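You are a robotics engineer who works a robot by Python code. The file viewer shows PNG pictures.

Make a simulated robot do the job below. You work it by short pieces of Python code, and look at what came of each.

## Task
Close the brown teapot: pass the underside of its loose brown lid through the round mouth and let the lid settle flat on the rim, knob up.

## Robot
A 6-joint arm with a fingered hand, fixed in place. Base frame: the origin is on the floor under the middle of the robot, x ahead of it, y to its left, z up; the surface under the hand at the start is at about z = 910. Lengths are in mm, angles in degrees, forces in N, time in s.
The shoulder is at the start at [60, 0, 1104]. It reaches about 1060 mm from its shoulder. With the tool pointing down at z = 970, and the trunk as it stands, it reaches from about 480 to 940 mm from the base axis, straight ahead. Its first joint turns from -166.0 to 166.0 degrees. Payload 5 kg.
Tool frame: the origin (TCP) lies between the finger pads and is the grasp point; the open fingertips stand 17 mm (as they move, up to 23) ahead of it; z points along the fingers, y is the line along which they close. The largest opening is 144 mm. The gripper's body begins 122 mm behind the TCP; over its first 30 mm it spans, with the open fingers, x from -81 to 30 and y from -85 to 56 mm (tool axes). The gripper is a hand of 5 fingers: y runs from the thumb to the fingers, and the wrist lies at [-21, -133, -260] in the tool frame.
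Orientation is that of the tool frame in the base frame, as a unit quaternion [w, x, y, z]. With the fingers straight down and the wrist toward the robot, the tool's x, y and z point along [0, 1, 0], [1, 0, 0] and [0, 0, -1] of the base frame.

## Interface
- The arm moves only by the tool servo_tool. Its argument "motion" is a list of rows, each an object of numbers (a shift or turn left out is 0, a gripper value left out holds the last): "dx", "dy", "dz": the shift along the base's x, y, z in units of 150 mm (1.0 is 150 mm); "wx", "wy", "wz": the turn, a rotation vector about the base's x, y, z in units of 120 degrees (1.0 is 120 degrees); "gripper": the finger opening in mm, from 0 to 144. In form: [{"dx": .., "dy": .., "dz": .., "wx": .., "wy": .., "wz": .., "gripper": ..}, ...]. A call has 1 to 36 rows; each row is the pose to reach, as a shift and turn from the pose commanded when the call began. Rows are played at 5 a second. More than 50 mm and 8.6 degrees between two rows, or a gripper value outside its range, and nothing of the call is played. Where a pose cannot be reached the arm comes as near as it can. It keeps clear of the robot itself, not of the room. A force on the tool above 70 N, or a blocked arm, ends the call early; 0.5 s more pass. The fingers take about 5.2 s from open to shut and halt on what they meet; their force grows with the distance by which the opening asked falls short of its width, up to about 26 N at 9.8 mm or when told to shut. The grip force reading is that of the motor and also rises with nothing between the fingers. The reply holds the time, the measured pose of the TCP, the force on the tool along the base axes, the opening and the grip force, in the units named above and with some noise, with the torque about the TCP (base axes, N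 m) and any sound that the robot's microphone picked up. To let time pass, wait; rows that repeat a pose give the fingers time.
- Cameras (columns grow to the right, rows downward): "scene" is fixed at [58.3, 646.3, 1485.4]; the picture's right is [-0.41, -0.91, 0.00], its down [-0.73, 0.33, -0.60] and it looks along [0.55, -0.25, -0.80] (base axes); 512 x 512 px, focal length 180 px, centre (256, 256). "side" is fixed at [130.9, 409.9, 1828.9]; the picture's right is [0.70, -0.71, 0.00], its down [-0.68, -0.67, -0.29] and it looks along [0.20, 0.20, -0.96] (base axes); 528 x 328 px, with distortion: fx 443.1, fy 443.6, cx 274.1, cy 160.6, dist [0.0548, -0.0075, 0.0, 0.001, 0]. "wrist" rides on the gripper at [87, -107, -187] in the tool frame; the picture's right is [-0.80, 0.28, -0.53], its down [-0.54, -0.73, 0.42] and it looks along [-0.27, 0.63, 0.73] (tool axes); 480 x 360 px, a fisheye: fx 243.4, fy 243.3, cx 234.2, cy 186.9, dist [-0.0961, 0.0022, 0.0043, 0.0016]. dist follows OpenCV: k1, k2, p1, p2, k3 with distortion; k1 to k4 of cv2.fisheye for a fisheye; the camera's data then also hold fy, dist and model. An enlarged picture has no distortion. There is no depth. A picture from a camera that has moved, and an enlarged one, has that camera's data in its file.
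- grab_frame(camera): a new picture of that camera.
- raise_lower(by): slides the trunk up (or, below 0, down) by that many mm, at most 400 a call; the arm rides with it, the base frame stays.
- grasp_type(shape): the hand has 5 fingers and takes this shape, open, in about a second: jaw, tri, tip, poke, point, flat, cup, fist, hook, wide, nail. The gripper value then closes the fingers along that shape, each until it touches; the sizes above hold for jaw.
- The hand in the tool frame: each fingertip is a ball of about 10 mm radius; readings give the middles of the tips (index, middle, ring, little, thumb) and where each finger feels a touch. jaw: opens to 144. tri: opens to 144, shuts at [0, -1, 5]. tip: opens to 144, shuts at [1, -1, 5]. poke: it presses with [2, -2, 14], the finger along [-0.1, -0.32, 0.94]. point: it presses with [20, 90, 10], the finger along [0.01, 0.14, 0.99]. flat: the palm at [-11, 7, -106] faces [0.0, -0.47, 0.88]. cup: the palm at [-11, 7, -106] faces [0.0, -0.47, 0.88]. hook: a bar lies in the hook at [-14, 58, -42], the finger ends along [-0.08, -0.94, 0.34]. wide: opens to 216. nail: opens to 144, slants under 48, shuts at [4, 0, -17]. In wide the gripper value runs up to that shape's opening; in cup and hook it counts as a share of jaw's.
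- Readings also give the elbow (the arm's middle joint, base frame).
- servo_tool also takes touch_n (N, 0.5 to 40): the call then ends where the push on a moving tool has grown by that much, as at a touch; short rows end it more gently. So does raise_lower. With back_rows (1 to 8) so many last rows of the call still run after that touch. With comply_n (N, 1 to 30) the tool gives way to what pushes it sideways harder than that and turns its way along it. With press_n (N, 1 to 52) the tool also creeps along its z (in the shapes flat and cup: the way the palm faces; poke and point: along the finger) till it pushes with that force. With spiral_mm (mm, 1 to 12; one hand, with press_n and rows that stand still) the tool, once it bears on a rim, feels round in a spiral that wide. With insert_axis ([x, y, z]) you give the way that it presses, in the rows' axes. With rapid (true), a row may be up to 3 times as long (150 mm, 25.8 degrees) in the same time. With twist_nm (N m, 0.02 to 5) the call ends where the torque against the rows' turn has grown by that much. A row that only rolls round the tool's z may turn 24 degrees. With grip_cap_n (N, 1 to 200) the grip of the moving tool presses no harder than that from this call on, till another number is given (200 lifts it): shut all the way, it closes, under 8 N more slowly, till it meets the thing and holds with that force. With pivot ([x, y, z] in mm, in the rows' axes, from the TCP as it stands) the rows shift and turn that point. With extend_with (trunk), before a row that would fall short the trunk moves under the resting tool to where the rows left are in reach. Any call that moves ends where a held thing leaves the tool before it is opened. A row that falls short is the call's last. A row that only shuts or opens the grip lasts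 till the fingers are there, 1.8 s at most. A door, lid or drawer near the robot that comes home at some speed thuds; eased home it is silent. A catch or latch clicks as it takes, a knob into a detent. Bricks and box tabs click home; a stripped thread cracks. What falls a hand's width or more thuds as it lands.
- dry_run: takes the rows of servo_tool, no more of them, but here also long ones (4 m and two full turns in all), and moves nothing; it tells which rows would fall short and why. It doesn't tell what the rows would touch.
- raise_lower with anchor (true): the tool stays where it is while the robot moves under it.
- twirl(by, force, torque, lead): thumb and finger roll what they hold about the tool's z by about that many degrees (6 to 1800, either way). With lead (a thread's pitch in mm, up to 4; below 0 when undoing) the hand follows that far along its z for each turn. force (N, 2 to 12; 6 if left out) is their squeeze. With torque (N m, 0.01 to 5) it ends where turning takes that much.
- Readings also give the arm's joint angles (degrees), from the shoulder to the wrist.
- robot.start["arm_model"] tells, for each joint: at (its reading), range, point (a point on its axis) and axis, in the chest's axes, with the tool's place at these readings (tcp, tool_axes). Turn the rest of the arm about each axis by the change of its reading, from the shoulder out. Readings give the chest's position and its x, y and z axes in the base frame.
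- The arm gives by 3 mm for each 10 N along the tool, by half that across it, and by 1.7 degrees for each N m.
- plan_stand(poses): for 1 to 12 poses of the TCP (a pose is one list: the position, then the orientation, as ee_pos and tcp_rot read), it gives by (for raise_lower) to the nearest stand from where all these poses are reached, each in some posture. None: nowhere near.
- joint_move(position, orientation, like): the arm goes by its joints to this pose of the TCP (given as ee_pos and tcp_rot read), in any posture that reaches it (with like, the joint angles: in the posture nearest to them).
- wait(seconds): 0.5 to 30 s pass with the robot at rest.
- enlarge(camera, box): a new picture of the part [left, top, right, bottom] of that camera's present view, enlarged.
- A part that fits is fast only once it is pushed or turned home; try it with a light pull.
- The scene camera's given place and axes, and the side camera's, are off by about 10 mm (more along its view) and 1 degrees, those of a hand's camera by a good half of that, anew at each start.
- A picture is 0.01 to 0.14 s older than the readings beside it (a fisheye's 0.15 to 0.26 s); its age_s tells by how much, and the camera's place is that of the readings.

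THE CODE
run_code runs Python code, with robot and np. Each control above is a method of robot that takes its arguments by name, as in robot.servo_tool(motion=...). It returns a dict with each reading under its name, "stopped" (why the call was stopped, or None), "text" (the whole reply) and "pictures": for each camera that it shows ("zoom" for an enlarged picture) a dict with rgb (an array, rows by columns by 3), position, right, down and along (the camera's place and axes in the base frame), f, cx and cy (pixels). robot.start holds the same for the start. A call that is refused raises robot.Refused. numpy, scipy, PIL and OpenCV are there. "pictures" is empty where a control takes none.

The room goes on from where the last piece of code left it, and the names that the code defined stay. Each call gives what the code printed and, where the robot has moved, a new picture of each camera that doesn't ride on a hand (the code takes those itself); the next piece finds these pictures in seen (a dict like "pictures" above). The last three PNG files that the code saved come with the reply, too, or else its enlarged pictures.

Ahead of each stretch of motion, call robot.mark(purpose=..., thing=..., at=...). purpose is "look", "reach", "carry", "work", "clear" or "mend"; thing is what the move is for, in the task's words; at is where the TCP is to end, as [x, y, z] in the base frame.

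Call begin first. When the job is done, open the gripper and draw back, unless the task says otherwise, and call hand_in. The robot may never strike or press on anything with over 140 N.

Request:
begin()

```text
The code runs in /workdir/runs/start0.
t: 0.0
ee_pos: [553.9, 264.4, 1197.5]
tcp_rot: [0.002, 0.707, 0.708, -0.001]
wrist_force: [-0.5, 0.1, -0.3]
moment: [0.01, 0.01, 0.01]
width: 143.8
gripper_force: 0.1
shape: jaw
fingertips: [[8.2, 81.4, 5.2], [-16.1, 82.2, 6.1], [-38.7, 83.2, -0.1], [-61.3, 80.4, -25.4], [-0.5, -83.2, 3.1]]
joint angles: [-33.9, -2.9, 0.0, 98.5, -41.7, 64.4, 25.2]
elbow: [80.2, 10.7, 1459.0]
trunk travel left (down, up): [-513.0, 77.0]
chest position: [0.5, 1.1, 1103.9]
chest axes: [[1.0, 0.0, -0.0006], [0.0, 1.0, -0.001], [0.0006, 0.001, 1.0]]
at 0 s; pictures: scene, side
```

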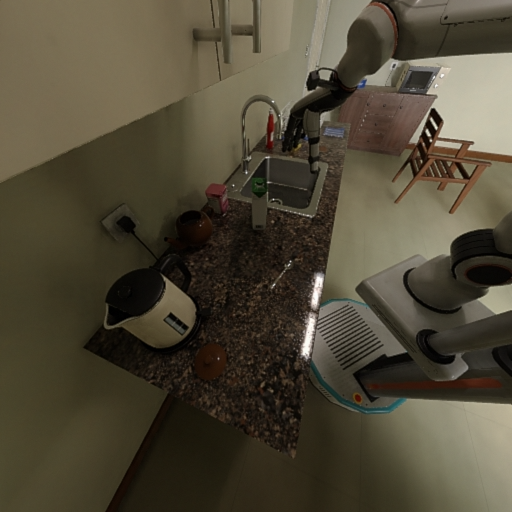

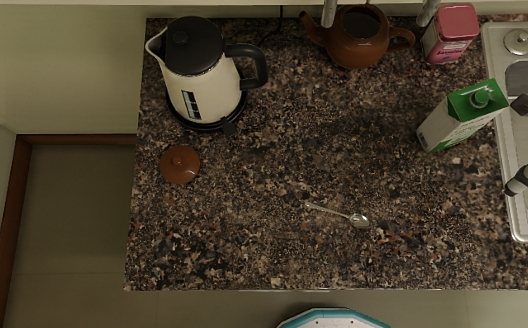

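```python
from PIL import Image
import json
print({k:(v if k not in('pictures',) else None) for k,v in robot.start.items()})
for c,p in robot.start['pictures'].items(): print(c,{k:v for k,v in p.items() if k!='rgb'})
Z={}
def zoom(n,c,b):
    r=robot.enlarge(camera=c,box=b);p=r['pictures']['zoom'];Z[n]=p
    Image.fromarray(p['rgb']).save(n+'.png');print(n,p['rgb'].shape,{k:v for k,v in p.items() if k!='rgb'});return p
zoom('lid_side','side',[150,134,210,194])
zoom('lid_scene','scene',[181,331,241,391])
zoom('pot_side','side',[295,0,425,90])
```

```text
{'stopped': None, 'text': 't: 0.0\nee_pos: [553.9, 264.4, 1197.5]\ntcp_rot: [0.002, 0.707, 0.708, -0.001]\nwrist_force: [-0.5, 0.1, -0.3]\nmoment: [0.01, 0.01, 0.01]\nwidth: 143.8\ngripper_force: 0.1\nshape: jaw\nfingertips: [[8.2, 81.4, 5.2], [-16.1, 82.2, 6.1], [-38.7, 83.2, -0.1], [-61.3, 80.4, -25.4], [-0.5, -83.2, 3.1]]\njoint angles: [-33.9, -2.9, 0.0, 98.5, -41.7, 64.4, 25.2]\nelbow: [80.2, 10.7, 1459.0]\ntrunk travel left (down, up): [-513.0, 77.0]\nchest position: [0.5, 1.1, 1103.9]\nchest axes: [[1.0, 0.0, -0.0006], [0.0, 1.0, -0.001], [0.0006, 0.001, 1.0]]', 't': 0.0, 'ee_pos': [553.9, 264.4, 1197.5], 'tcp_rot': [0.002, 0.707, 0.708, -0.001], 'wrist_force': [-0.5, 0.1, -0.3], 'moment': [0.01, 0.01, 0.01], 'width': 143.8, 'gripper_force': 0.1, 'shape': 'jaw', 'fingertips': [[8.2, 81.4, 5.2], [-16.1, 82.2, 6.1], [-38.7, 83.2, -0.1], [-61.3, 80.4, -25.4], [-0.5, -83.2, 3.1]], 'joint angles': [-33.9, -2.9, 0.0, 98.5, -41.7, 64.4, 25.2], 'elbow': [80.2, 10.7, 1459.0], 'trunk travel left (down, up)': [-513.0, 77.0], 'chest position': [0.5, 1.1, 1103.9], 'chest axes': [[1.0, 0.0, -0.0006], [0.0, 1.0, -0.001], [0.0006, 0.001, 1.0]], 'pictures': None, 'arm_model': {'at': [-33.9, -2.9, 0.0, 98.46, -41.68, 64.36, 25.23],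 'range': [[-164.0, 164.0], [-84.0, 118.0], [0.0, 0.0], [2.0, 147.0], [-164.0, 164.0], [-164.0, 164.0], [-172.0, 172.0]], 'point': [[59.4, -0.9, -171.4], [59.3, -1.1, 0.3], [54.8, -4.2, 106.3], [76.7, 10.3, 355.6], [188.3, 85.3, 381.9], [418.8, 240.2, 355.2], [460.9, 240.3, 299.3]], 'axis': [[0.0006, 0.001, -1.0], [-0.5578, 0.83, 0.0005], [0.0, 0.0, 0.0], [-0.5578, 0.83, 0.0005], [0.8262, 0.5552, -0.0958], [0.0065, 0.784, -0.6207], [0.6023, 0.0009, -0.7983]], 'slides': [False, False, False, False, False, False, False], 'tcp': [552.3, 261.8, 95.1], 'tool_axes': [[-0.0001, 1.0, 0.0011], [1.0, 0.0001, 0.0006], [0.0006, 0.0011, -1.0]]}}
scene {'position': array([  58.3,  646.3, 1485.4]), 'right': array([-0.4139, -0.9103,  0.    ]), 'down': array([-0.7269,  0.3305, -0.6019]), 'along': array([ 0.5479, -0.2491, -0.7986]), 'f': 180.2, 'cx': 256.0, 'cy': 256.0, 'age_s': 0.108}
wrist {'position': array([ 446.5,  353.7, 1385.3]), 'right': array([ 0.2848, -0.7959,  0.5343]), 'down': array([-0.7263, -0.543 , -0.4216]), 'along': array([ 0.6257, -0.2679, -0.7326]), 'f': 243.4, 'cx': 234.2, 'cy': 186.9, 'fy': 243.3, 'dist': array([-0.0961,  0.0022,  0.0043,  0.0016]), 'model': 'fisheye', 'age_s': 0.185}
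side {'position': array([ 130.9,  409.9, 1828.9]), 'right': array([ 0.7009, -0.7132,  0.    ]), 'down': array([-0.6832, -0.6715, -0.287 ]), 'along': array([ 0.2047,  0.2011, -0.9579]), 'f': 443.1, 'cx': 274.1, 'cy': 160.6, 'fy': 443.6, 'dist': array([ 0.0548, -0.0075,  0.    ,  0.001 ,  0.    ]), 'model': 'radial', 'age_s': 0.097}
lid_side (328, 528, 3) {'position': array([ 130.9,  409.9, 1828.9]), 'right': array([ 0.7009, -0.7132,  0.    ]), 'down': array([-0.6832, -0.6715, -0.287 ]), 'along': array([ 0.2047,  0.2011, -0.9579]), 'f': 2431.1, 'cx': 778.8, 'cy': 145.6, 'age_s': 0.097}
lid_scene (512, 512, 3) {'position': array([  58.3,  646.3, 1485.4]), 'right': array([-0.4139, -0.9103,  0.    ]), 'down': array([-0.7269,  0.3305, -0.6019]), 'along': array([ 0.5479, -0.2491, -0.7986]), 'f': 1537.8, 'cx': 640.0, 'cy': -640.0, 'age_s': 0.108}
pot_side (328, 528, 3) {'position': array([ 130.9,  409.9, 1828.9]), 'right': array([ 0.7009, -0.7132,  0.    ]), 'down': array([-0.6832, -0.6715, -0.287 ]), 'along': array([ 0.2047,  0.2011, -0.9579]), 'f': 1629.6, 'cx': -49.4, 'cy': 585.6, 'age_s': 0.097}
at 0 s; pictures: lid_side.png, lid_scene.png, pot_side.png
```

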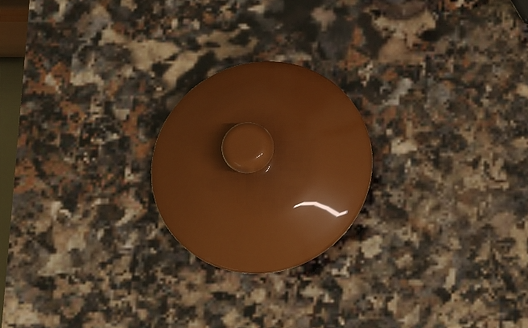

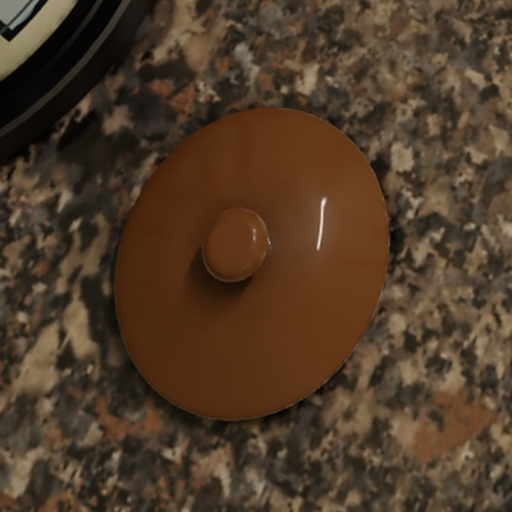

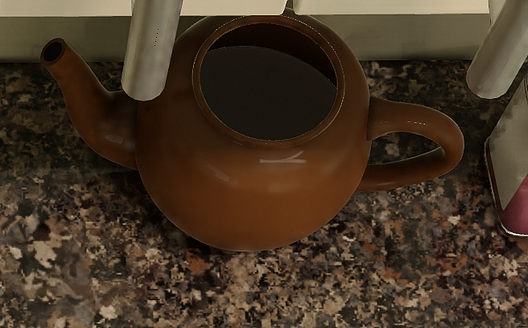

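```python
zoom('pot_scene','scene',[155,192,225,262])
zoom('mid_scene','scene',[70,0,370,300])
r=robot.grab_frame(camera='wrist');Z['w0']=r['pictures']['wrist'];Image.fromarray(Z['w0']['rgb']).resize((960,720)).save('w0.png')
```

```text
pot_scene (512, 512, 3) {'position': array([  58.3,  646.3, 1485.4]), 'right': array([-0.4139, -0.9103,  0.    ]), 'down': array([-0.7269,  0.3305, -0.6019]), 'along': array([ 0.5479, -0.2491, -0.7986]), 'f': 1318.1, 'cx': 738.7, 'cy': 468.1, 'age_s': 0.108}
mid_scene (512, 512, 3) {'position': array([  58.3,  646.3, 1485.4]), 'right': array([-0.4139, -0.9103,  0.    ]), 'down': array([-0.7269,  0.3305, -0.6019]), 'along': array([ 0.5479, -0.2491, -0.7986]), 'f': 307.6, 'cx': 317.4, 'cy': 436.9, 'age_s': 0.108}
at 0 s; pictures: pot_scene.png, mid_scene.png, w0.png
```

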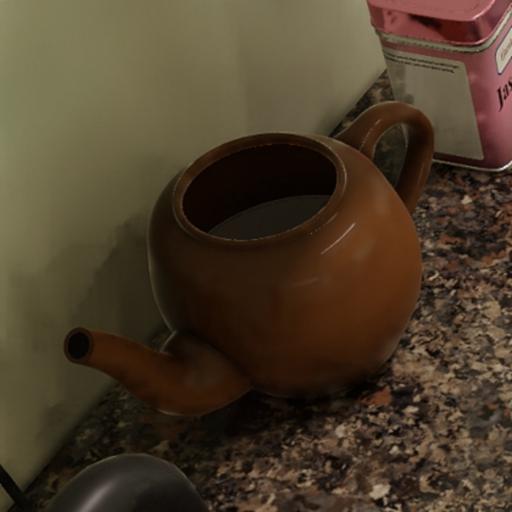

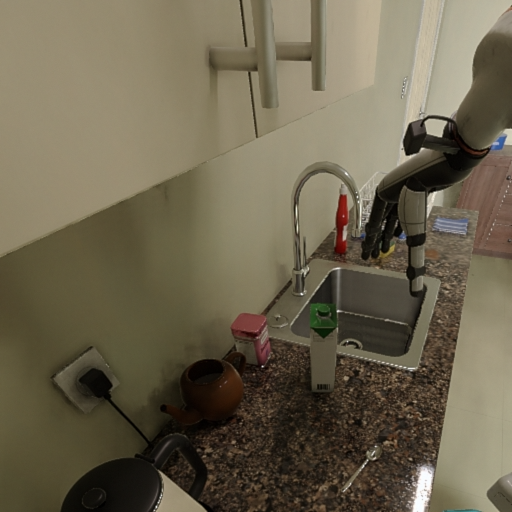

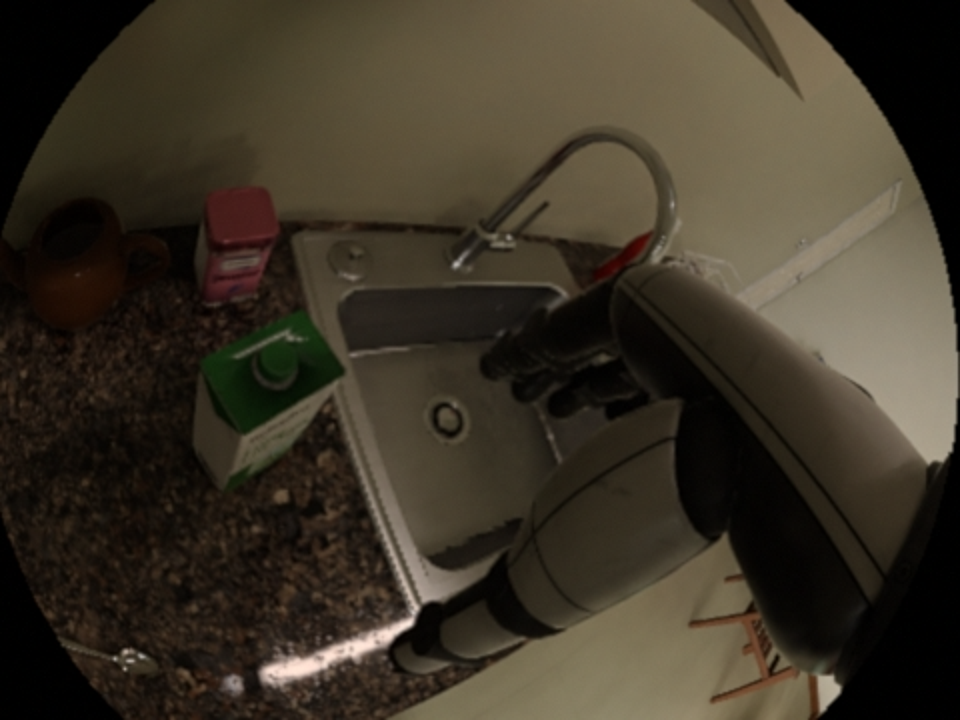

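```python
import cv2
from scipy.spatial.transform import Rotation as Rot
from scipy.optimize import least_squares
S=robot.start['pictures']
def ray(p,u,v):
    f=p['f'];fy=p.get('fy',f)
    K=np.array([[f,0,p['cx']],[0,fy,p['cy']],[0,0,1.]])
    pt=np.array([[[u,v]]],float)
    if p.get('model')=='fisheye': x,y=cv2.fisheye.undistortPoints(pt,K,np.array(p['dist'],float))[0,0]
    elif 'dist' in p: x,y=cv2.undistortPoints(pt,K,np.array(p['dist'],float))[0,0]
    else: x,y=(u-p['cx'])/f,(v-p['cy'])/fy
    d=p['right']*x+p['down']*y+p['along'];return np.array(p['position'],float),d/np.linalg.norm(d)
def proj(p,P):
    P=np.atleast_2d(P)-p['position'];c=np.stack([P@p['right'],P@p['down'],P@p['along']],1)
    f=p['f'];fy=p.get('fy',f)
    if p.get('model')=='fisheye':
        r=np.hypot(c[:,0],c[:,1]);th=np.arctan2(r,c[:,2]);k=p['dist']
        td=th*(1+k[0]*th**2+k[1]*th**4+k[2]*th**6+k[3]*th**8)
        return np.stack([f*td*c[:,0]/r+p['cx'],fy*td*c[:,1]/r+p['cy']],1)
    K=np.array([[f,0,p['cx']],[0,fy,p['cy']],[0,0,1.]])
    return cv2.projectPoints(c,np.zeros(3),np.zeros(3),K,np.array(p.get('dist',np.zeros(5)),float))[0][:,0]
def onz(p,u,v,z):
    o,d=ray(p,u,v);return o+d*(z-o[2])/d[2]
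def tri(*obs):
    A=np.zeros((3,3));b=np.zeros(3);rs=[ray(*o) for o in obs]
    for o,d in rs:
        M=np.eye(3)-np.outer(d,d);A+=M;b+=M@o
    X=np.linalg.solve(A,b);return X.round(1),[round(float(np.linalg.norm(np.cross(X-o,d))),1) for o,d in rs]
np.set_printoptions(suppress=True,precision=2)
print('knob',tri((Z['lid_side'],247,147),(Z['lid_scene'],234,245)))
print('lid c',tri((Z['lid_side'],262,167),(Z['lid_scene'],252,264)))
print('mouth',tri((Z['pot_side'],268,81),(Z['pot_scene'],260,189),(Z['w0'],40,113)))
print('mouth',tri((Z['pot_side'],268,81),(Z['pot_scene'],260,189)))
print('spout',tri((Z['pot_side'],52,51),(Z['pot_scene'],78,345)))
print('milk cap',tri((S['side'],481,96),(S['scene'],259,182),(Z['w0'],139,179)))
print('spoon',tri((S['side'],360,221),(S['scene'],289,265),(Z['w0'],68,331)))
print('counter corner front',tri((S['side'],124,290),(S['scene'],294,458)))
print('counter corner back',tri((S['side'],146,18),(S['scene'],84,347)))
print('kettle top',tri((S['side'],180,37),(S['scene'],125,291)))
print('handle1 bottom',tri((Z['pot_side'],143,88),(Z['mid_scene'],271,104)))
print('handle2 bottom',tri((Z['pot_side'],487,85),(Z['mid_scene'],319,88)))
for uv in [(124,290),(520,289),(146,18),(480,16)]: print(uv,onz(S['side'],*uv,910))
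for z in (910,920,930): print(z,onz(Z['lid_side'],262,167,z),onz(Z['lid_scene'],252,264,z))
Image.fromarray(S['side']['rgb']).resize((1584,984),Image.LANCZOS).save('side.png')
Image.fromarray(S['scene']['rgb']).resize((1280,1280),Image.LANCZOS).save('scene.png')
```

```text
knob (array([173.9, 734. , 950.1]), [4.7, 4.7])
lid c (array([173.7, 735.6, 917.5]), [5.3, 5.3])
mouth (array([ 638.2,  654.8, 1025.2]), [5.4, 2.8, 7.1])
mouth (array([ 636.7,  655.8, 1031.5]), [2.1, 2.1])
spout (array([ 567.8,  757.2, 1027.8]), [2.3, 2.3])
milk cap (array([ 603.3,  383.2, 1125.2]), [7.3, 3.3, 10.4])
spoon (array([344.4, 383.6, 946.4]), [5.6, 3.2, 5.2])
counter corner front (array([-67.4, 620.1, 943.8]), [4.4, 4.4])
counter corner back (array([ 369.9, 1075.2,  891.3]), [4.1, 4.1])
kettle top (array([ 321.2,  825. , 1146.9]), [2.1, 2.1])
handle1 bottom (array([ 344.7,  549.2, 1454.8]), [0.9, 0.9])
handle2 bottom (array([ 408.6,  484.8, 1455.4]), [0.8, 0.8])
(124, 290) [-70.33 627.54 910.  ]
(520, 289) [477.31  76.68 910.  ]
(146, 18) [ 365.7  1066.78  910.  ]
(480, 16) [919.98 506.15 910.  ]
910 [178.44 741.71 910.  ] [170.65 733.61 910.  ]
920 [177.92 738.09 920.  ] [168.7  732.09 920.  ]
930 [177.41 734.48 930.  ] [166.75 730.57 930.  ]
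at 0 s; pictures: side.png, scene.png
```

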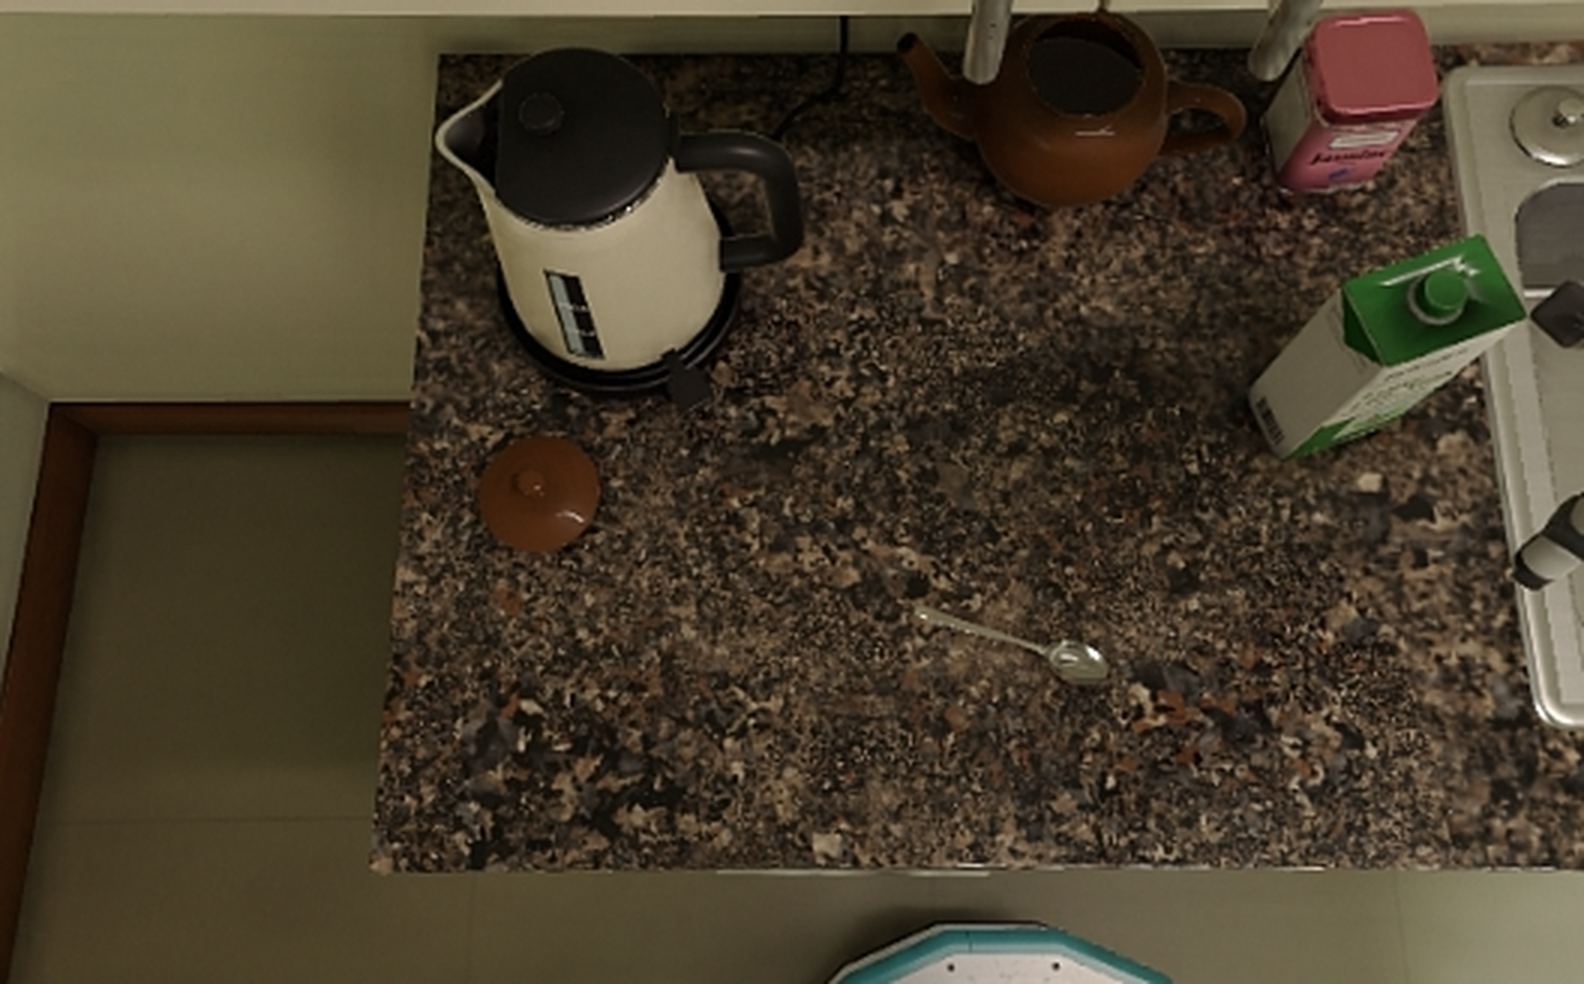

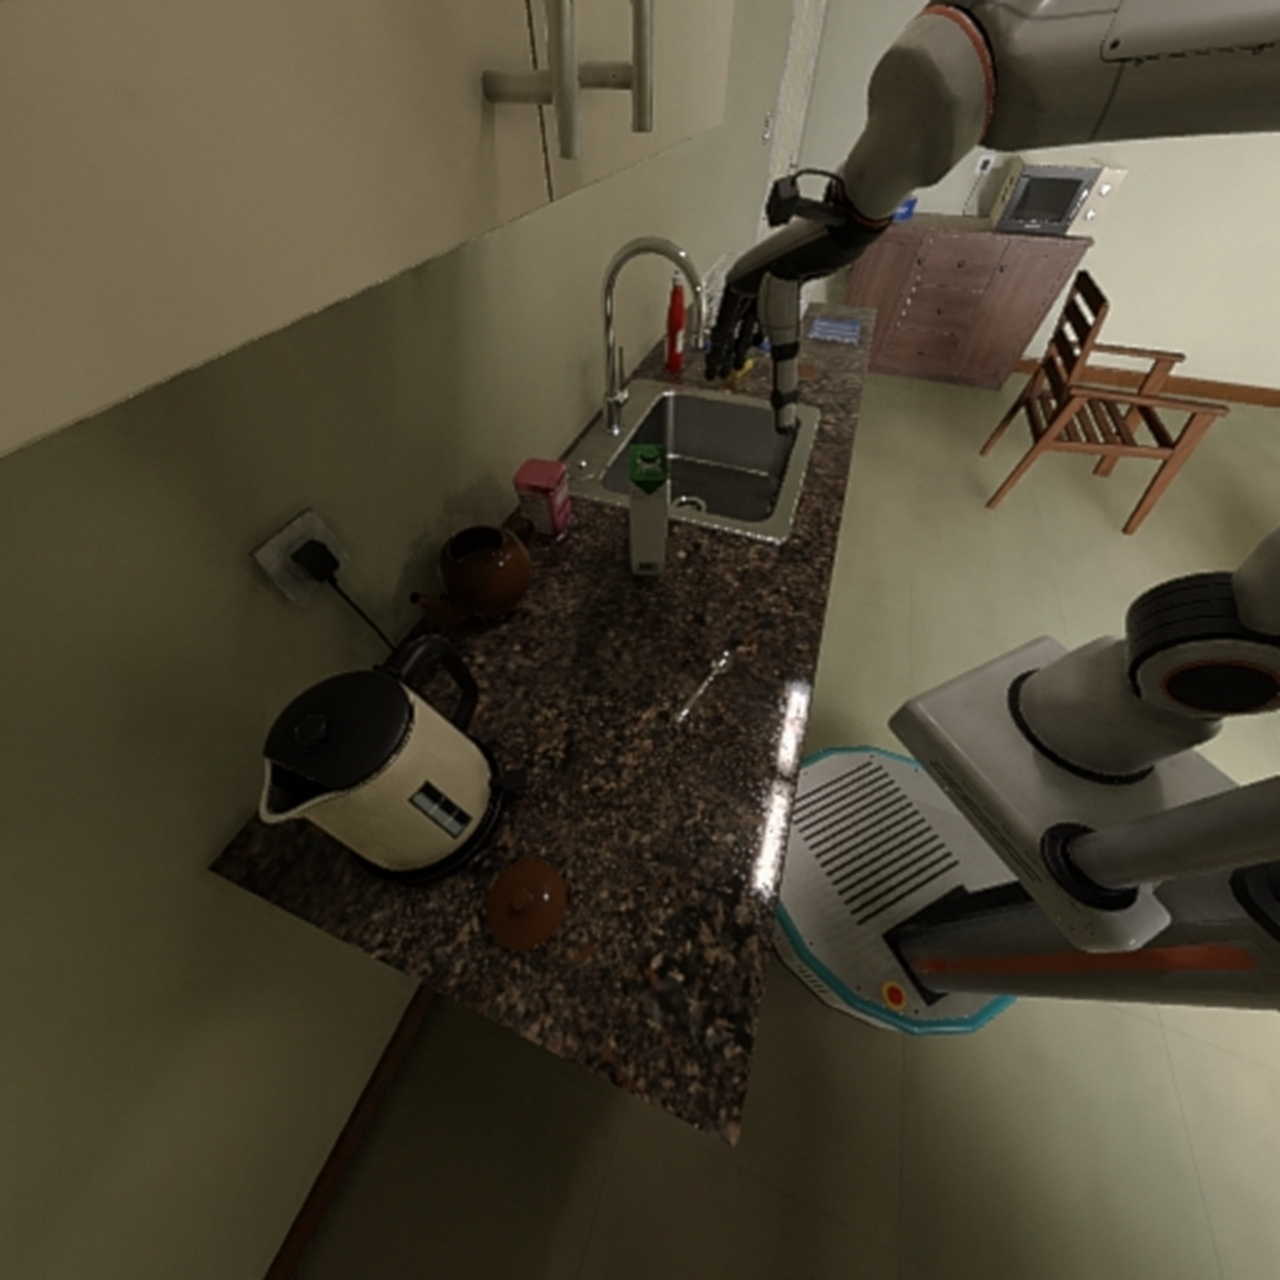

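```python
def uv(P): P=np.array(P,float);return np.array([(P[0]+P[1])/2**.5,(P[1]-P[0])/2**.5,P[2]])
g=tri((Z['pot_side'],289,11),(Z['mid_scene'],257,137));print('cab gap bottom',g,uv(g[0]))
def Rh(h,tilt=0,roll=0):
    h=np.radians(h);y=np.array([np.cos(h),np.sin(h),0]);z=np.array([0,0,-1.]);x=np.cross(y,z)
    return Rot.from_matrix(np.stack([x,y,z],1))*Rot.from_euler('x',-tilt,degrees=True)*Rot.from_euler('y',roll,degrees=True)
def q(R): a=R.as_quat();return [float(a[3]),*map(float,a[:3])]
def Rq(a): return Rot.from_quat([*a[1:],a[0]])
for h in (35,45,55):
  for t in (0,10):
    try: print(h,t,robot.plan_stand(poses=[[174,735,948]+q(Rh(h,t)),[638,655,1085]+q(Rh(h,t)),[638,655,1055]+q(Rh(h,t))])['text'])
    except Exception as e: print(e)
p=zoom('arm_scene','scene',[270,0,450,180])
W=np.array([418.8+.5+.2,240.2+1.1+.35,355.2+1103.9-.5])
im=np.ascontiguousarray(p['rgb']).copy()
for dz in (0,20,40,60,80):
    a=proj(p,W+[0,0,dz])[0];cv2.circle(im,tuple(a.astype(int)),3,(0,255,0),-1)
R0=Rq(robot.start['tcp_rot']);P0=np.array(robot.start['ee_pos'])
for a in proj(p,R0.apply(robot.start['fingertips'])+P0): cv2.circle(im,tuple(a.astype(int)),2,(255,0,0),-1)
Image.fromarray(im).resize((1024,1024)).save('arm_scene.png')
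```

```text
cab gap bottom (array([ 405.7,  544.5, 1430.5]), [0.2, 0.2]) [ 671.89   98.15 1430.5 ]
35 0 by: None
35 10 by: 0.0
45 0 by: None
45 10 by: 0.0
55 0 by: None
55 10 by: None
arm_scene (512, 512, 3) {'position': array([  58.3,  646.3, 1485.4]), 'right': array([-0.41, -0.91,  0.  ]), 'down': array([-0.73,  0.33, -0.6 ]), 'along': array([ 0.55, -0.25, -0.8 ]), 'f': 512.6, 'cx': -39.8, 'cy': 728.2, 'age_s': 0.108}
at 0 s; pictures: scene, side, arm_scene.png
```

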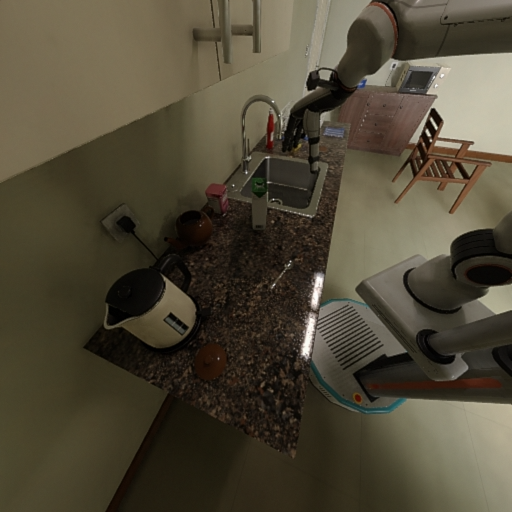

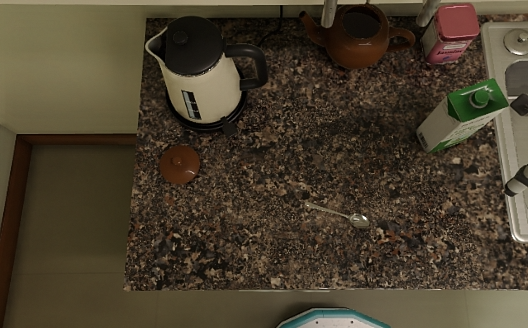

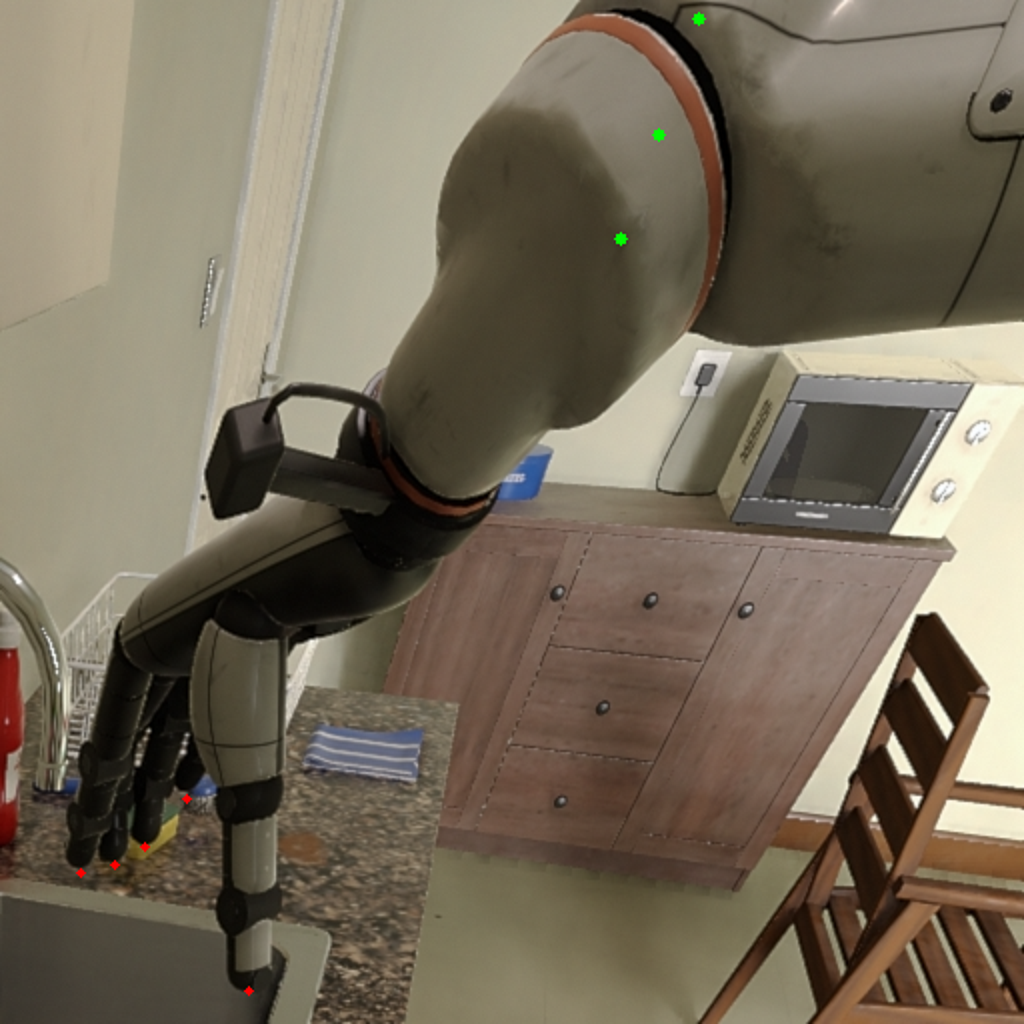

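```python
AM=robot.start['arm_model']
at=np.array(AM['at']);pts=np.array(AM['point']);ax=np.array(AM['axis']);rng=np.array(AM['range'])
def fk(j,chest=np.array([.5,1.1,1103.9])):
    R=np.eye(3);t=np.zeros(3);out=[];axs=[]
    for i in range(7):
        out.append(R@pts[i]+t+chest);axs.append(R@ax[i])
        if i==2: continue
        Ri=Rot.from_rotvec(ax[i]/np.linalg.norm(ax[i])*np.radians(j[i]-at[i])).as_matrix()
        t=t+R@(pts[i]-Ri@pts[i]);R=R@Ri
    return R@np.array(AM['tcp'])+t+chest,R@np.array(AM['tool_axes']).T,np.array(out),np.array(axs)
idx=[0,1,3,4,5,6]
def ik(P,R,j0=at,cz=1103.9):
    ch=np.array([.5,1.1,cz])
    def f(x):
        j=np.zeros(7);j[idx]=x;p,r,_,_=fk(j,ch)
        return np.r_[p-P,300*(Rot.from_matrix(r)*R.inv()).as_rotvec()]
    s=least_squares(f,np.clip(np.array(j0)[idx],rng[idx,0]+.01,rng[idx,1]-.01),bounds=(rng[idx,0],rng[idx,1]))
    j=np.zeros(7);j[idx]=s.x;return j,np.linalg.norm(s.fun),fk(j,ch)
for name,P in (('lid',[174,735,948]),('pot hi',[638,655,1085]),('pot',[638,655,1055])):
  for cz in (1104,1175):
    for h in (35,45,55):
      for t in (0,5,10,15):
        j,e,F=ik(np.array(P),Rh(h,t),cz=cz);print(name,cz,h,t,j.round(0),round(e,1),'elbow',uv(F[2][3]).round(0),'wrist',uv(F[2][5]).round(0))
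```

```text
lid 1104 35 0 [-88.  40.   0.  76. -56.  56.  62.] 0.0 elbow [ 227.  133. 1352.] wrist [ 508.  399. 1208.]
lid 1104 35 5 [-90.  38.   0.  80. -64.  54.  72.] 0.0 elbow [ 218.  135. 1358.] wrist [ 486.  403. 1196.]
lid 1104 35 10 [-92.  37.   0.  84. -73.  53.  81.] 0.0 elbow [ 211.  137. 1361.] wrist [ 465.  406. 1181.]
lid 1104 35 15 [-93.  37.   0.  87. -82.  54.  90.] 0.0 elbow [ 205.  140. 1363.] wrist [ 446.  410. 1165.]
lid 1104 45 0 [-87.  37.   0.  80. -51.  46.  55.] 0.0 elbow [ 225.  121. 1363.] wrist [ 509.  375. 1208.]
lid 1104 45 5 [-88.  35.   0.  85. -60.  43.  67.] 0.0 elbow [ 215.  120. 1370.] wrist [ 487.  375. 1196.]
lid 1104 45 10 [-90.  34.   0.  89. -72.  42.  79.] 0.0 elbow [ 207.  120. 1375.] wrist [ 466.  375. 1181.]
lid 1104 45 15 [-91.  34.   0.  93. -84.  42.  91.] 0.0 elbow [ 201.  122. 1377.] wrist [ 447.  375. 1165.]
lid 1104 55 0 [-85.  35.   0.  83. -43.  38.  44.] 0.0 elbow [ 224.  110. 1370.] wrist [ 515.  353. 1208.]
lid 1104 55 5 [-86.  33.   0.  88. -55.  33.  58.] 0.0 elbow [ 214.  107. 1378.] wrist [ 493.  349. 1196.]
lid 1104 55 10 [-87.  32.   0.  93. -70.  30.  75.] 0.0 elbow [ 206.  105. 1384.] wrist [ 473.  345. 1181.]
lid 1104 55 15 [-88.  31.   0.  97. -88.  30.  93.] 0.0 elbow [ 200.  105. 1387.] wrist [ 453.  342. 1165.]
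lid 1175 35 0 [-88.  45.   0.  79. -59.  50.  71.] 0.0 elbow [ 243.  148. 1400.] wrist [ 508.  399. 1208.]
lid 1175 35 5 [-90.  44.   0.  82. -68.  49.  81.] 0.0 elbow [ 235.  151. 1404.] wrist [ 486.  403. 1196.]
lid 1175 35 10 [-92.  43.   0.  85. -78.  49.  91.] 0.0 elbow [ 228.  155. 1406.] wrist [ 465.  406. 1181.]
lid 1175 35 15 [-93.  43.   0.  88. -88.  51. 100.] 0.0 elbow [ 223.  160. 1405.] wrist [ 446.  410. 1165.]
lid 1175 45 0 [-87.  42.   0.  82. -55.  40.  65.] 0.0 elbow [ 242.  136. 1410.] wrist [ 509.  375. 1208.]
lid 1175 45 5 [-88.  41.   0.  87. -68.  38.  78.] 0.0 elbow [ 233.  137. 1416.] wrist [ 487.  375. 1196.]
lid 1175 45 10 [-90.  40.   0.  90. -81.  38.  92.] 0.0 elbow [ 227.  140. 1419.] wrist [ 466.  375. 1181.]
lid 1175 45 15 [-91.  40.   0.  94. -94.  40. 104.] 0.0 elbow [ 222.  143. 1420.] wrist [ 447.  375. 1165.]
lid 1175 55 0 [-85.  41.   0.  85. -49.  31.  55.] 0.0 elbow [ 243.  125. 1417.] wrist [ 515.  353. 1208.]
lid 1175 55 5 [-86.  39.   0.  90. -65.  28.  73.] 0.0 elbow [ 234.  124. 1424.] wrist [ 493.  349. 1196.]
lid 1175 55 10 [-87.  38.   0.  94. -84.  27.  93.] 0.0 elbow [ 228.  125. 1429.] wrist [ 473.  345. 1181.]
lid 1175 55 15 [ -88.   38.    0.   98. -103.   30.  110.] 0.0 elbow [ 223.  127. 1431.] wrist [ 453.  342. 1165.]
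pot hi 1104 35 0 [-49.  66.   0.  12. -31.  78.  -7.] 6.7 elbow [ 380.  -16. 1214.] wrist [ 771.   13. 1342.]
pot hi 1104 35 5 [-50.  54.   0.  34. -29.  60.   3.] 0.0 elbow [ 350.  -16. 1281.] wrist [ 757.   18. 1333.]
pot hi 1104 35 10 [-50.  47.   0.  48. -30.  47.  12.] 0.0 elbow [ 326.  -16. 1317.] wrist [ 737.   22. 1318.]
pot hi 1104 35 15 [-51.  43.   0.  58. -34.  36.  22.] 0.0 elbow [ 309.  -16. 1339.] wrist [ 717.   25. 1302.]
pot hi 1104 45 0 [-48.  66.   0.  12. -23.  76. -19.] 6.9 elbow [ 380.  -27. 1214.] wrist [ 772.  -10. 1341.]
pot hi 1104 45 5 [-48.  54.   0.  35. -18.  58. -12.] 0.0 elbow [ 350.  -28. 1282.] wrist [ 759.   -9. 1333.]
pot hi 1104 45 10 [-48.  47.   0.  49. -15.  44.  -7.] 0.0 elbow [ 326.  -29. 1319.] wrist [ 738.   -9. 1318.]
pot hi 1104 45 15 [-48.  42.   0.  59. -13.  32.  -2.] 0.0 elbow [ 308.  -29. 1340.] wrist [ 718.   -9. 1302.]
pot hi 1104 55 0 [-46.  66.   0.  12. -15.  76. -31.] 10.3 elbow [ 381.  -38. 1213.] wrist [ 773.  -32. 1340.]
pot hi 1104 55 5 [-46.  56.   0.  31.  -8.  61. -28.] 0.0 elbow [ 357.  -40. 1270.] wrist [ 765.  -36. 1333.]
pot hi 1104 55 10 [-45.  48.   0.  46.  -1.  46. -27.] 0.0 elbow [ 332.  -41. 1311.] wrist [ 744.  -40. 1318.]
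pot hi 1104 55 15 [-45.  43.   0.  57.   7.  34. -29.] 0.0 elbow [ 314.  -43. 1334.] wrist [ 725.  -43. 1302.]
pot hi 1175 35 0 [-49.  61.   0.  30. -28.  63.   1.] 0.0 elbow [ 370.  -17. 1313.] wrist [ 779.   14. 1345.]
pot hi 1175 35 5 [-50.  53.   0.  46. -28.  48.  10.] 0.0 elbow [ 347.  -17. 1357.] wrist [ 757.   18. 1333.]
pot hi 1175 35 10 [-50.  48.   0.  56. -31.  37.  20.] 0.0 elbow [ 331.  -16. 1381.] wrist [ 737.   22. 1318.]
pot hi 1175 35 15 [-51.  45.   0.  64. -39.  27.  33.] 0.0 elbow [ 319.  -15. 1398.] wrist [ 717.   25. 1302.]
pot hi 1175 45 0 [-48.  61.   0.  30. -18.  61. -13.] 0.0 elbow [ 370.  -28. 1312.] wrist [ 781.   -9. 1345.]
pot hi 1175 45 5 [-48.  53.   0.  46. -15.  46.  -8.] 0.0 elbow [ 348.  -28. 1357.] wrist [ 759.   -9. 1333.]
pot hi 1175 45 10 [-48.  48.   0.  56. -13.  33.  -3.] 0.0 elbow [ 331.  -29. 1383.] wrist [ 738.   -9. 1318.]
pot hi 1175 45 15 [-48.  45.   0.  65. -12.  22.   3.] 0.0 elbow [ 318.  -29. 1400.] wrist [ 718.   -9. 1302.]
pot hi 1175 55 0 [-46.  64.   0.  24. -11.  65. -29.] 0.0 elbow [ 378.  -38. 1294.] wrist [ 787.  -32. 1345.]
pot hi 1175 55 5 [-46.  55.   0.  43.  -3.  48. -27.] 0.0 elbow [ 353.  -40. 1349.] wrist [ 765.  -36. 1333.]
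pot hi 1175 55 10 [-45.  49.   0.  54.   5.  36. -28.] 0.0 elbow [ 336.  -41. 1376.] wrist [ 744.  -40. 1318.]
pot hi 1175 55 15 [-45.  46.   0.  63.  16.  25. -33.] 0.0 elbow [ 323.  -43. 1394.] wrist [ 725.  -43. 1302.]
pot 1104 35 0 [-49.  68.   0.  12. -31.  76.  -6.] 0.4 elbow [ 384.  -16. 1202.] wrist [ 779.   14. 1315.]
pot 1104 35 5 [-50.  53.   0.  40. -28.  54.   6.] 0.0 elbow [ 347.  -17. 1286.] wrist [ 757.   18. 1303.]
pot 1104 35 10 [-50.  47.   0.  52. -30.  42.  15.] 0.0 elbow [ 327.  -16. 1316.] wrist [ 737.   22. 1288.]
pot 1104 35 15 [-51.  43.   0.  61. -36.  32.  26.] 0.0 elbow [ 312.  -15. 1335.] wrist [ 717.   25. 1272.]
pot 1104 45 0 [-48.  68.   0.  12. -23.  75. -18.] 0.5 elbow [ 384.  -27. 1202.] wrist [ 780.   -9. 1315.]
pot 1104 45 5 [-48.  53.   0.  41. -16.  52. -10.] 0.0 elbow [ 347.  -28. 1287.] wrist [ 759.   -9. 1303.]
pot 1104 45 10 [-48.  47.   0.  53. -14.  39.  -5.] 0.0 elbow [ 327.  -29. 1317.] wrist [ 738.   -9. 1288.]
pot 1104 45 15 [-48.  43.   0.  62. -12.  27.  -0.] 0.0 elbow [ 312.  -29. 1337.] wrist [ 718.   -9. 1272.]
pot 1104 55 0 [-46.  68.   0.  12. -15.  75. -31.] 4.1 elbow [ 385.  -38. 1201.] wrist [ 781.  -32. 1313.]
pot 1104 55 5 [-46.  55.   0.  37.  -6.  55. -28.] 0.0 elbow [ 353.  -40. 1277.] wrist [ 765.  -36. 1303.]
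pot 1104 55 10 [-45.  48.   0.  50.   2.  41. -27.] 0.0 elbow [ 333.  -41. 1310.] wrist [ 744.  -40. 1288.]
pot 1104 55 15 [-45.  44.   0.  59.  11.  30. -30.] 0.0 elbow [ 317.  -43. 1331.] wrist [ 725.  -43. 1272.]
pot 1175 35 0 [-49.  60.   0.  35. -27.  57.   4.] 0.0 elbow [ 368.  -17. 1316.] wrist [ 779.   14. 1315.]
pot 1175 35 5 [-50.  54.   0.  49. -28.  44.  13.] 0.0 elbow [ 350.  -16. 1353.] wrist [ 757.   18. 1303.]
pot 1175 35 10 [-50.  50.   0.  58. -32.  33.  23.] 0.0 elbow [ 336.  -15. 1375.] wrist [ 737.   22. 1288.]
pot 1175 35 15 [-51.  47.   0.  66. -43.  24.  39.] 0.0 elbow [ 325.  -14. 1390.] wrist [ 717.   25. 1272.]
pot 1175 45 0 [-48.  61.   0.  35. -17.  56. -11.] 0.0 elbow [ 369.  -28. 1315.] wrist [ 781.   -9. 1315.]
pot 1175 45 5 [-48.  54.   0.  49. -14.  41.  -6.] 0.0 elbow [ 350.  -28. 1353.] wrist [ 759.   -9. 1303.]
pot 1175 45 10 [-48.  49.   0.  59. -12.  29.  -1.] 0.0 elbow [ 336.  -28. 1376.] wrist [ 738.   -9. 1288.]
pot 1175 45 15 [-48.  46.   0.  66. -13.  18.   5.] 0.0 elbow [ 324.  -29. 1392.] wrist [ 718.   -9. 1272.]
pot 1175 55 0 [-46.  63.   0.  31.  -8.  58. -28.] 0.0 elbow [ 375.  -38. 1302.] wrist [ 787.  -32. 1315.]
pot 1175 55 5 [-46.  55.   0.  46.  -1.  44. -27.] 0.0 elbow [ 355.  -40. 1345.] wrist [ 765.  -36. 1303.]
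pot 1175 55 10 [-45.  51.   0.  56.   8.  32. -29.] 0.0 elbow [ 340.  -41. 1370.] wrist [ 744.  -40. 1288.]
pot 1175 55 15 [-45.  47.   0.  64.  20.  21. -36.] 0.0 elbow [ 329.  -43. 1386.] wrist [ 725.  -43. 1272.]
at 0 s; pictures: none, as the robot has not moved
```

```python
def xy(u,v,z): return np.array([(u-v)/2**.5,(u+v)/2**.5,z])
cmdP=P0.copy();cmdR=R0;cmdG=144.
def rows_to(P,R,g=None,step=35,n=None,via=None):
    P=np.array(P,float);rv=(R*cmdR.inv()).as_rotvec(degrees=True)
    ctrl=[cmdP]+([np.array(v,float) for v in via] if via else [])+[P]
    from scipy.special import comb
    ts=np.linspace(0,1,200);m=len(ctrl)-1
    cur=sum(comb(m,i)*(ts**i*(1-ts)**(m-i))[:,None]*ctrl[i] for i in range(m+1))
    L=np.r_[0,np.cumsum(np.linalg.norm(np.diff(cur,axis=0),axis=1))]+ts*1e-6
    if n is None: n=int(max(2,np.ceil(1.25*L[-1]/step),np.ceil(1.25*np.linalg.norm(rv)/7)))
    out=[]
    for i in range(1,n+1):
        t=i/n;s=.5*t+.5*(3*t*t-2*t**3)
        p=np.array([np.interp(s*L[-1],L,cur[:,k]) for k in range(3)]);d=(p-cmdP)/150;w=rv*s/120
        row=dict(dx=d[0],dy=d[1],dz=d[2],wx=w[0],wy=w[1],wz=w[2])
        if g is not None: row['gripper']=g
        out.append({k:float(v) for k,v in row.items()})
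    return out
def go(P,R,g=None,step=35,n=None,via=None,**kw):
    global cmdP,cmdR,last
    r=robot.servo_tool(motion=rows_to(P,R,g,step,n,via),**kw);last=r
    if r['stopped']: cmdP=np.array(r['ee_pos']);cmdR=Rq(r['tcp_rot'])
    else: cmdP=np.array(P,float);cmdR=R
    print(r['text']);return r
WP={}
def wshot(n,save=True):
    r=robot.grab_frame(camera='wrist');p=r['pictures']['wrist'];Z[n]=p;WP[n]=last
    if save: Image.fromarray(p['rgb']).resize((960,720),Image.LANCZOS).save(n+'.png')
    return p
def zat(n,cam,base,P,hw,save=True):
    a=proj(base,P)[0];H,Wd=base['rgb'].shape[:2];hh=hw*H/Wd
    b=[max(0,a[0]-hw),max(0,a[1]-hh),min(Wd,a[0]+hw),min(H,a[1]+hh)]
    p=robot.enlarge(camera=cam,box=[int(round(x)) for x in b])['pictures']['zoom'];Z[n]=p
    if save: Image.fromarray(p['rgb']).save(n+'.png')
    return p
RG=Rh(40,8)
P1=xy(595,90,1160);R1=Rh(22,4.5)
P2=xy(630,397,1025)
print(robot.dry_run(motion=rows_to(P2,RG,via=[P1]))['text'])
robot.mark(purpose='reach',thing='brown lid',at=[174,735,948])
r=robot.grasp_type(shape='tri');print(r['text'])
go(P1,R1,g=90,step=42)
wshot('w1')
zat('w1pot','wrist',Z['w1'],[638,655,990],45)
```

```text
every row is in reach
fingertips at the last pose, as now bent (base frame): [[220.0, 784.0, 1032.0], [237.0, 765.0, 1031.0], [252.0, 748.0, 1037.0], [261.0, 727.0, 1062.0], [101.0, 672.0, 1012.0]]
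t: 0.9
ee_pos: [554.1, 264.7, 1197.8]
tcp_rot: [0.002, 0.707, 0.707, -0.001]
wrist_force: [-0.1, 0.5, -0.1]
moment: [0.0, -0.02, 0.0]
width: 142.4
gripper_force: 0.1
shape: tri
fingertips: [[12.0, 80.9, 4.6], [-12.9, 80.8, 6.0], [-36.7, -10.4, -76.2], [-52.1, -13.9, -79.7], [-0.5, -83.2, 3.1]]
joint angles: [-34.0, -2.8, 0.0, 98.3, -41.8, 64.6, 25.3]
elbow: [80.2, 10.7, 1459.0]
trunk travel left (down, up): [-513.0, 77.0]
chest position: [0.4, 1.1, 1103.9]
chest axes: [[1.0, 0.0, -0.0006], [0.0, 1.0, -0.001], [0.0006, 0.001, 1.0]]
t: 3.4
ee_pos: [358.2, 483.6, 1160.2]
tcp_rot: [0.022, 0.56, 0.828, 0.034]
wrist_force: [0.0, 0.5, 0.0]
moment: [0.02, 0.01, 0.01]
width: 91.7
gripper_force: 0.1
shape: tri
fingertips: [[12.4, 55.4, 6.0], [-13.5, 54.3, 6.0], [-33.9, -9.8, -79.0], [-52.0, -12.8, -88.7], [-0.2, -56.2, 5.0]]
joint angles: [-68.1, -2.0, 0.0, 104.3, -53.7, 61.3, 46.4]
elbow: [70.7, 23.8, 1456.9]
joints allow a turn about the tool's z of: [100.0, -150.0]
trunk travel left (down, up): [-513.0, 77.0]
chest position: [0.7, 1.5, 1104.9]
chest axes: [[1.0, 0.0, -0.0001], [0.0, 1.0, -0.0014], [0.0001, 0.0014, 1.0]]
at 3 s; pictures: scene, side, w1.png, w1pot.png
```

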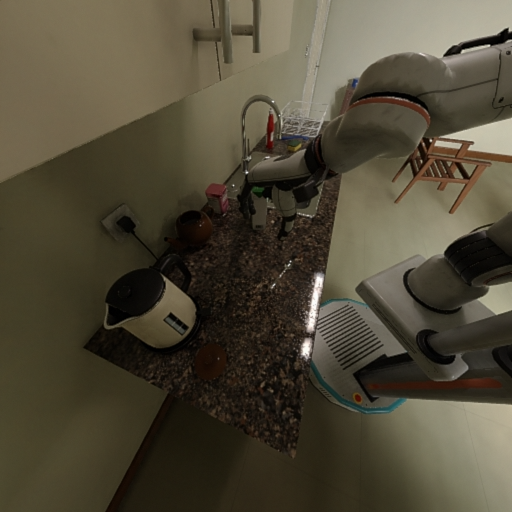

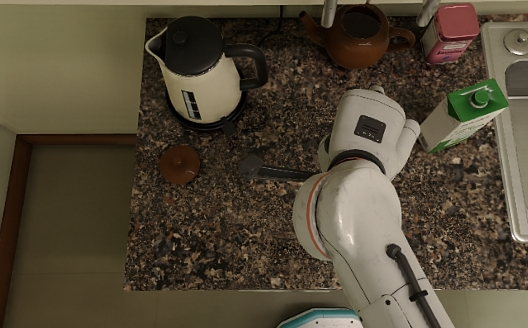

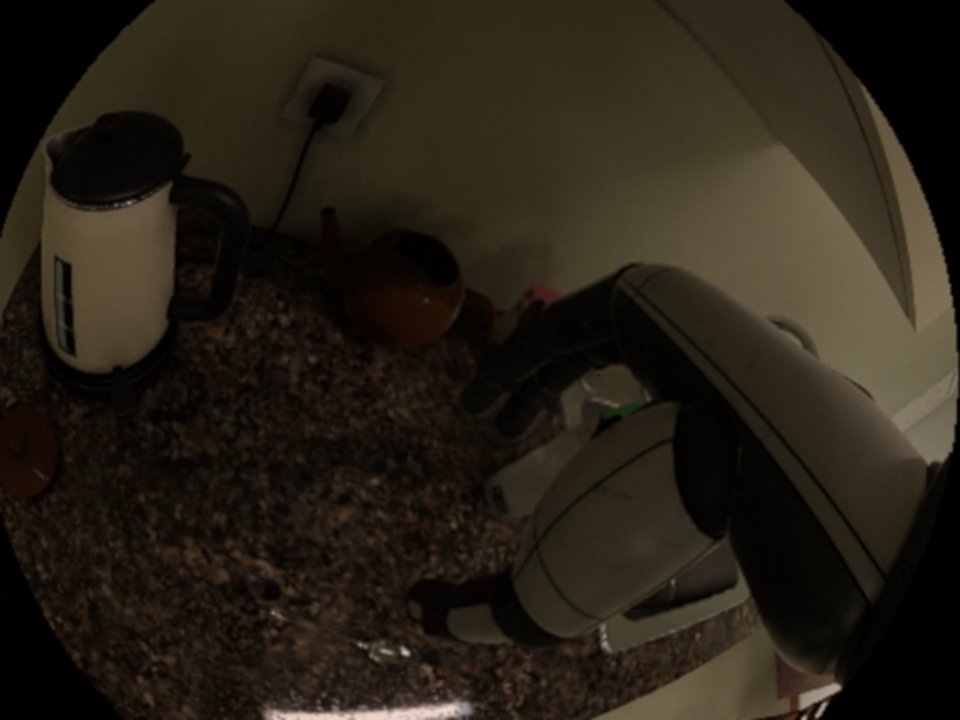

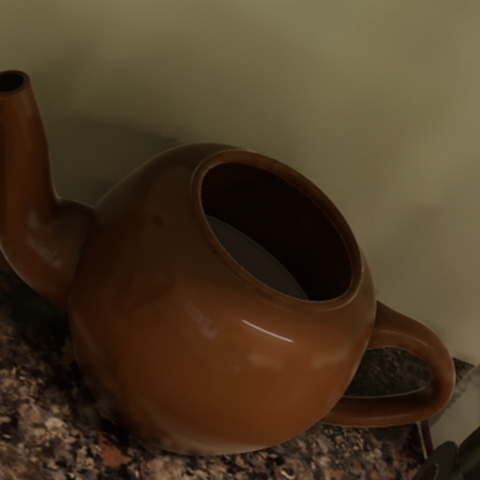

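```python
print({k:v for k,v in Z['w1pot'].items() if k!='rgb'})
patches=[xy(643,397,910),xy(560,300,910),xy(680,200,910),xy(820,40,910),xy(680,0,910),xy(500,100,910),xy(860,180,910),xy(480,400,910)]
for i,P in enumerate(patches):
    for nm,cam,base,hw in (('w1','wrist',Z['w1'],50),('sc','scene',S['scene'],32),('si','side',S['side'],60)):
        a=proj(base,P)[0]
        if 5<a[0]<base['rgb'].shape[1]-5 and 5<a[1]<base['rgb'].shape[0]-5: zat(f'{nm}_p{i}',cam,base,P,hw,save=False)
zat('w1lid','wrist',Z['w1'],[174,735,930],36)
Image.fromarray(Z['w1_p2']['rgb']).save('a.png');print(list(Z))
```

```text
{'position': array([ 213.2,  519.1, 1338.5]), 'right': array([ 0.52, -0.65,  0.55]), 'down': array([-0.44, -0.76, -0.48]), 'along': array([ 0.73,  0.01, -0.68]), 'f': 1185.0, 'cx': 382.4, 'cy': 516.9, 'age_s': 0.206}
['lid_side', 'lid_scene', 'pot_side', 'pot_scene', 'mid_scene', 'w0', 'arm_scene', 'w1', 'w1pot', 'w1_p0', 'sc_p0', 'si_p0', 'w1_p1', 'sc_p1', 'si_p1', 'w1_p2', 'sc_p2', 'si_p2', 'w1_p3', 'sc_p3', 'si_p3', 'w1_p4', 'sc_p4', 'si_p4', 'w1_p5', 'sc_p5', 'si_p5', 'w1_p6', 'sc_p6', 'si_p6', 'w1_p7', 'sc_p7', 'si_p7', 'w1lid']
at 3 s; pictures: w1lid.png, a.png
```

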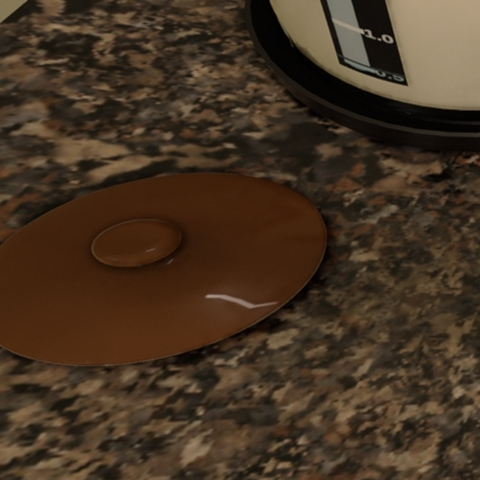

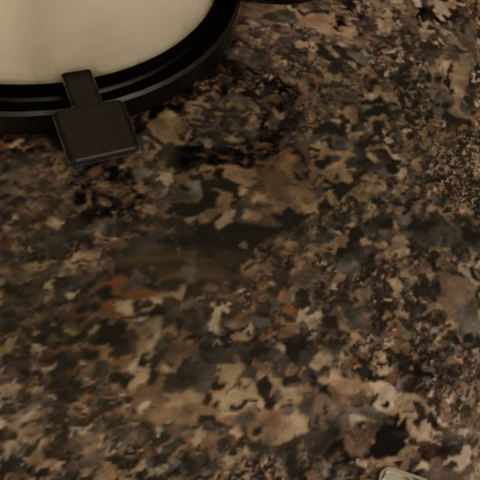

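```python
go(P2,RG,g=54,step=40)
wshot('w2')
zat('w2lid','wrist',Z['w2'],[174,735,930],50)
for i,P in enumerate(patches):
    a=proj(Z['w2'],P)[0]
    if 5<a[0]<475 and 5<a[1]<355: zat(f'w2_p{i}','wrist',Z['w2'],P,60,save=False)
zat('w2tips','wrist',Z['w2'],last['ee_pos'],65)
```

```text
t: 6.7
ee_pos: [166.3, 727.5, 1026.0]
tcp_rot: [0.029, 0.422, 0.904, 0.064]
wrist_force: [-0.3, 0.2, 0.6]
moment: [0.02, 0.0, -0.02]
width: 53.2
gripper_force: 0.1
shape: tri
fingertips: [[13.4, 37.3, 5.1], [-13.0, 37.1, 5.6], [-34.8, -10.3, -77.6], [-52.6, -11.7, -86.8], [-0.1, -38.3, 5.1]]
joint angles: [-90.9, 29.3, 0.0, 84.0, -63.6, 54.1, 65.6]
elbow: [55.7, 206.2, 1393.9]
joints allow a turn about the tool's z of: [60.0, -30.0]
trunk travel left (down, up): [-513.0, 77.0]
chest position: [-1.3, 3.1, 1104.3]
chest axes: [[1.0, 0.0, 0.0003], [0.0, 1.0, -0.0023], [-0.0003, 0.0023, 1.0]]
at 7 s; pictures: scene, side, w2.png, w2lid.png, w2tips.png
```

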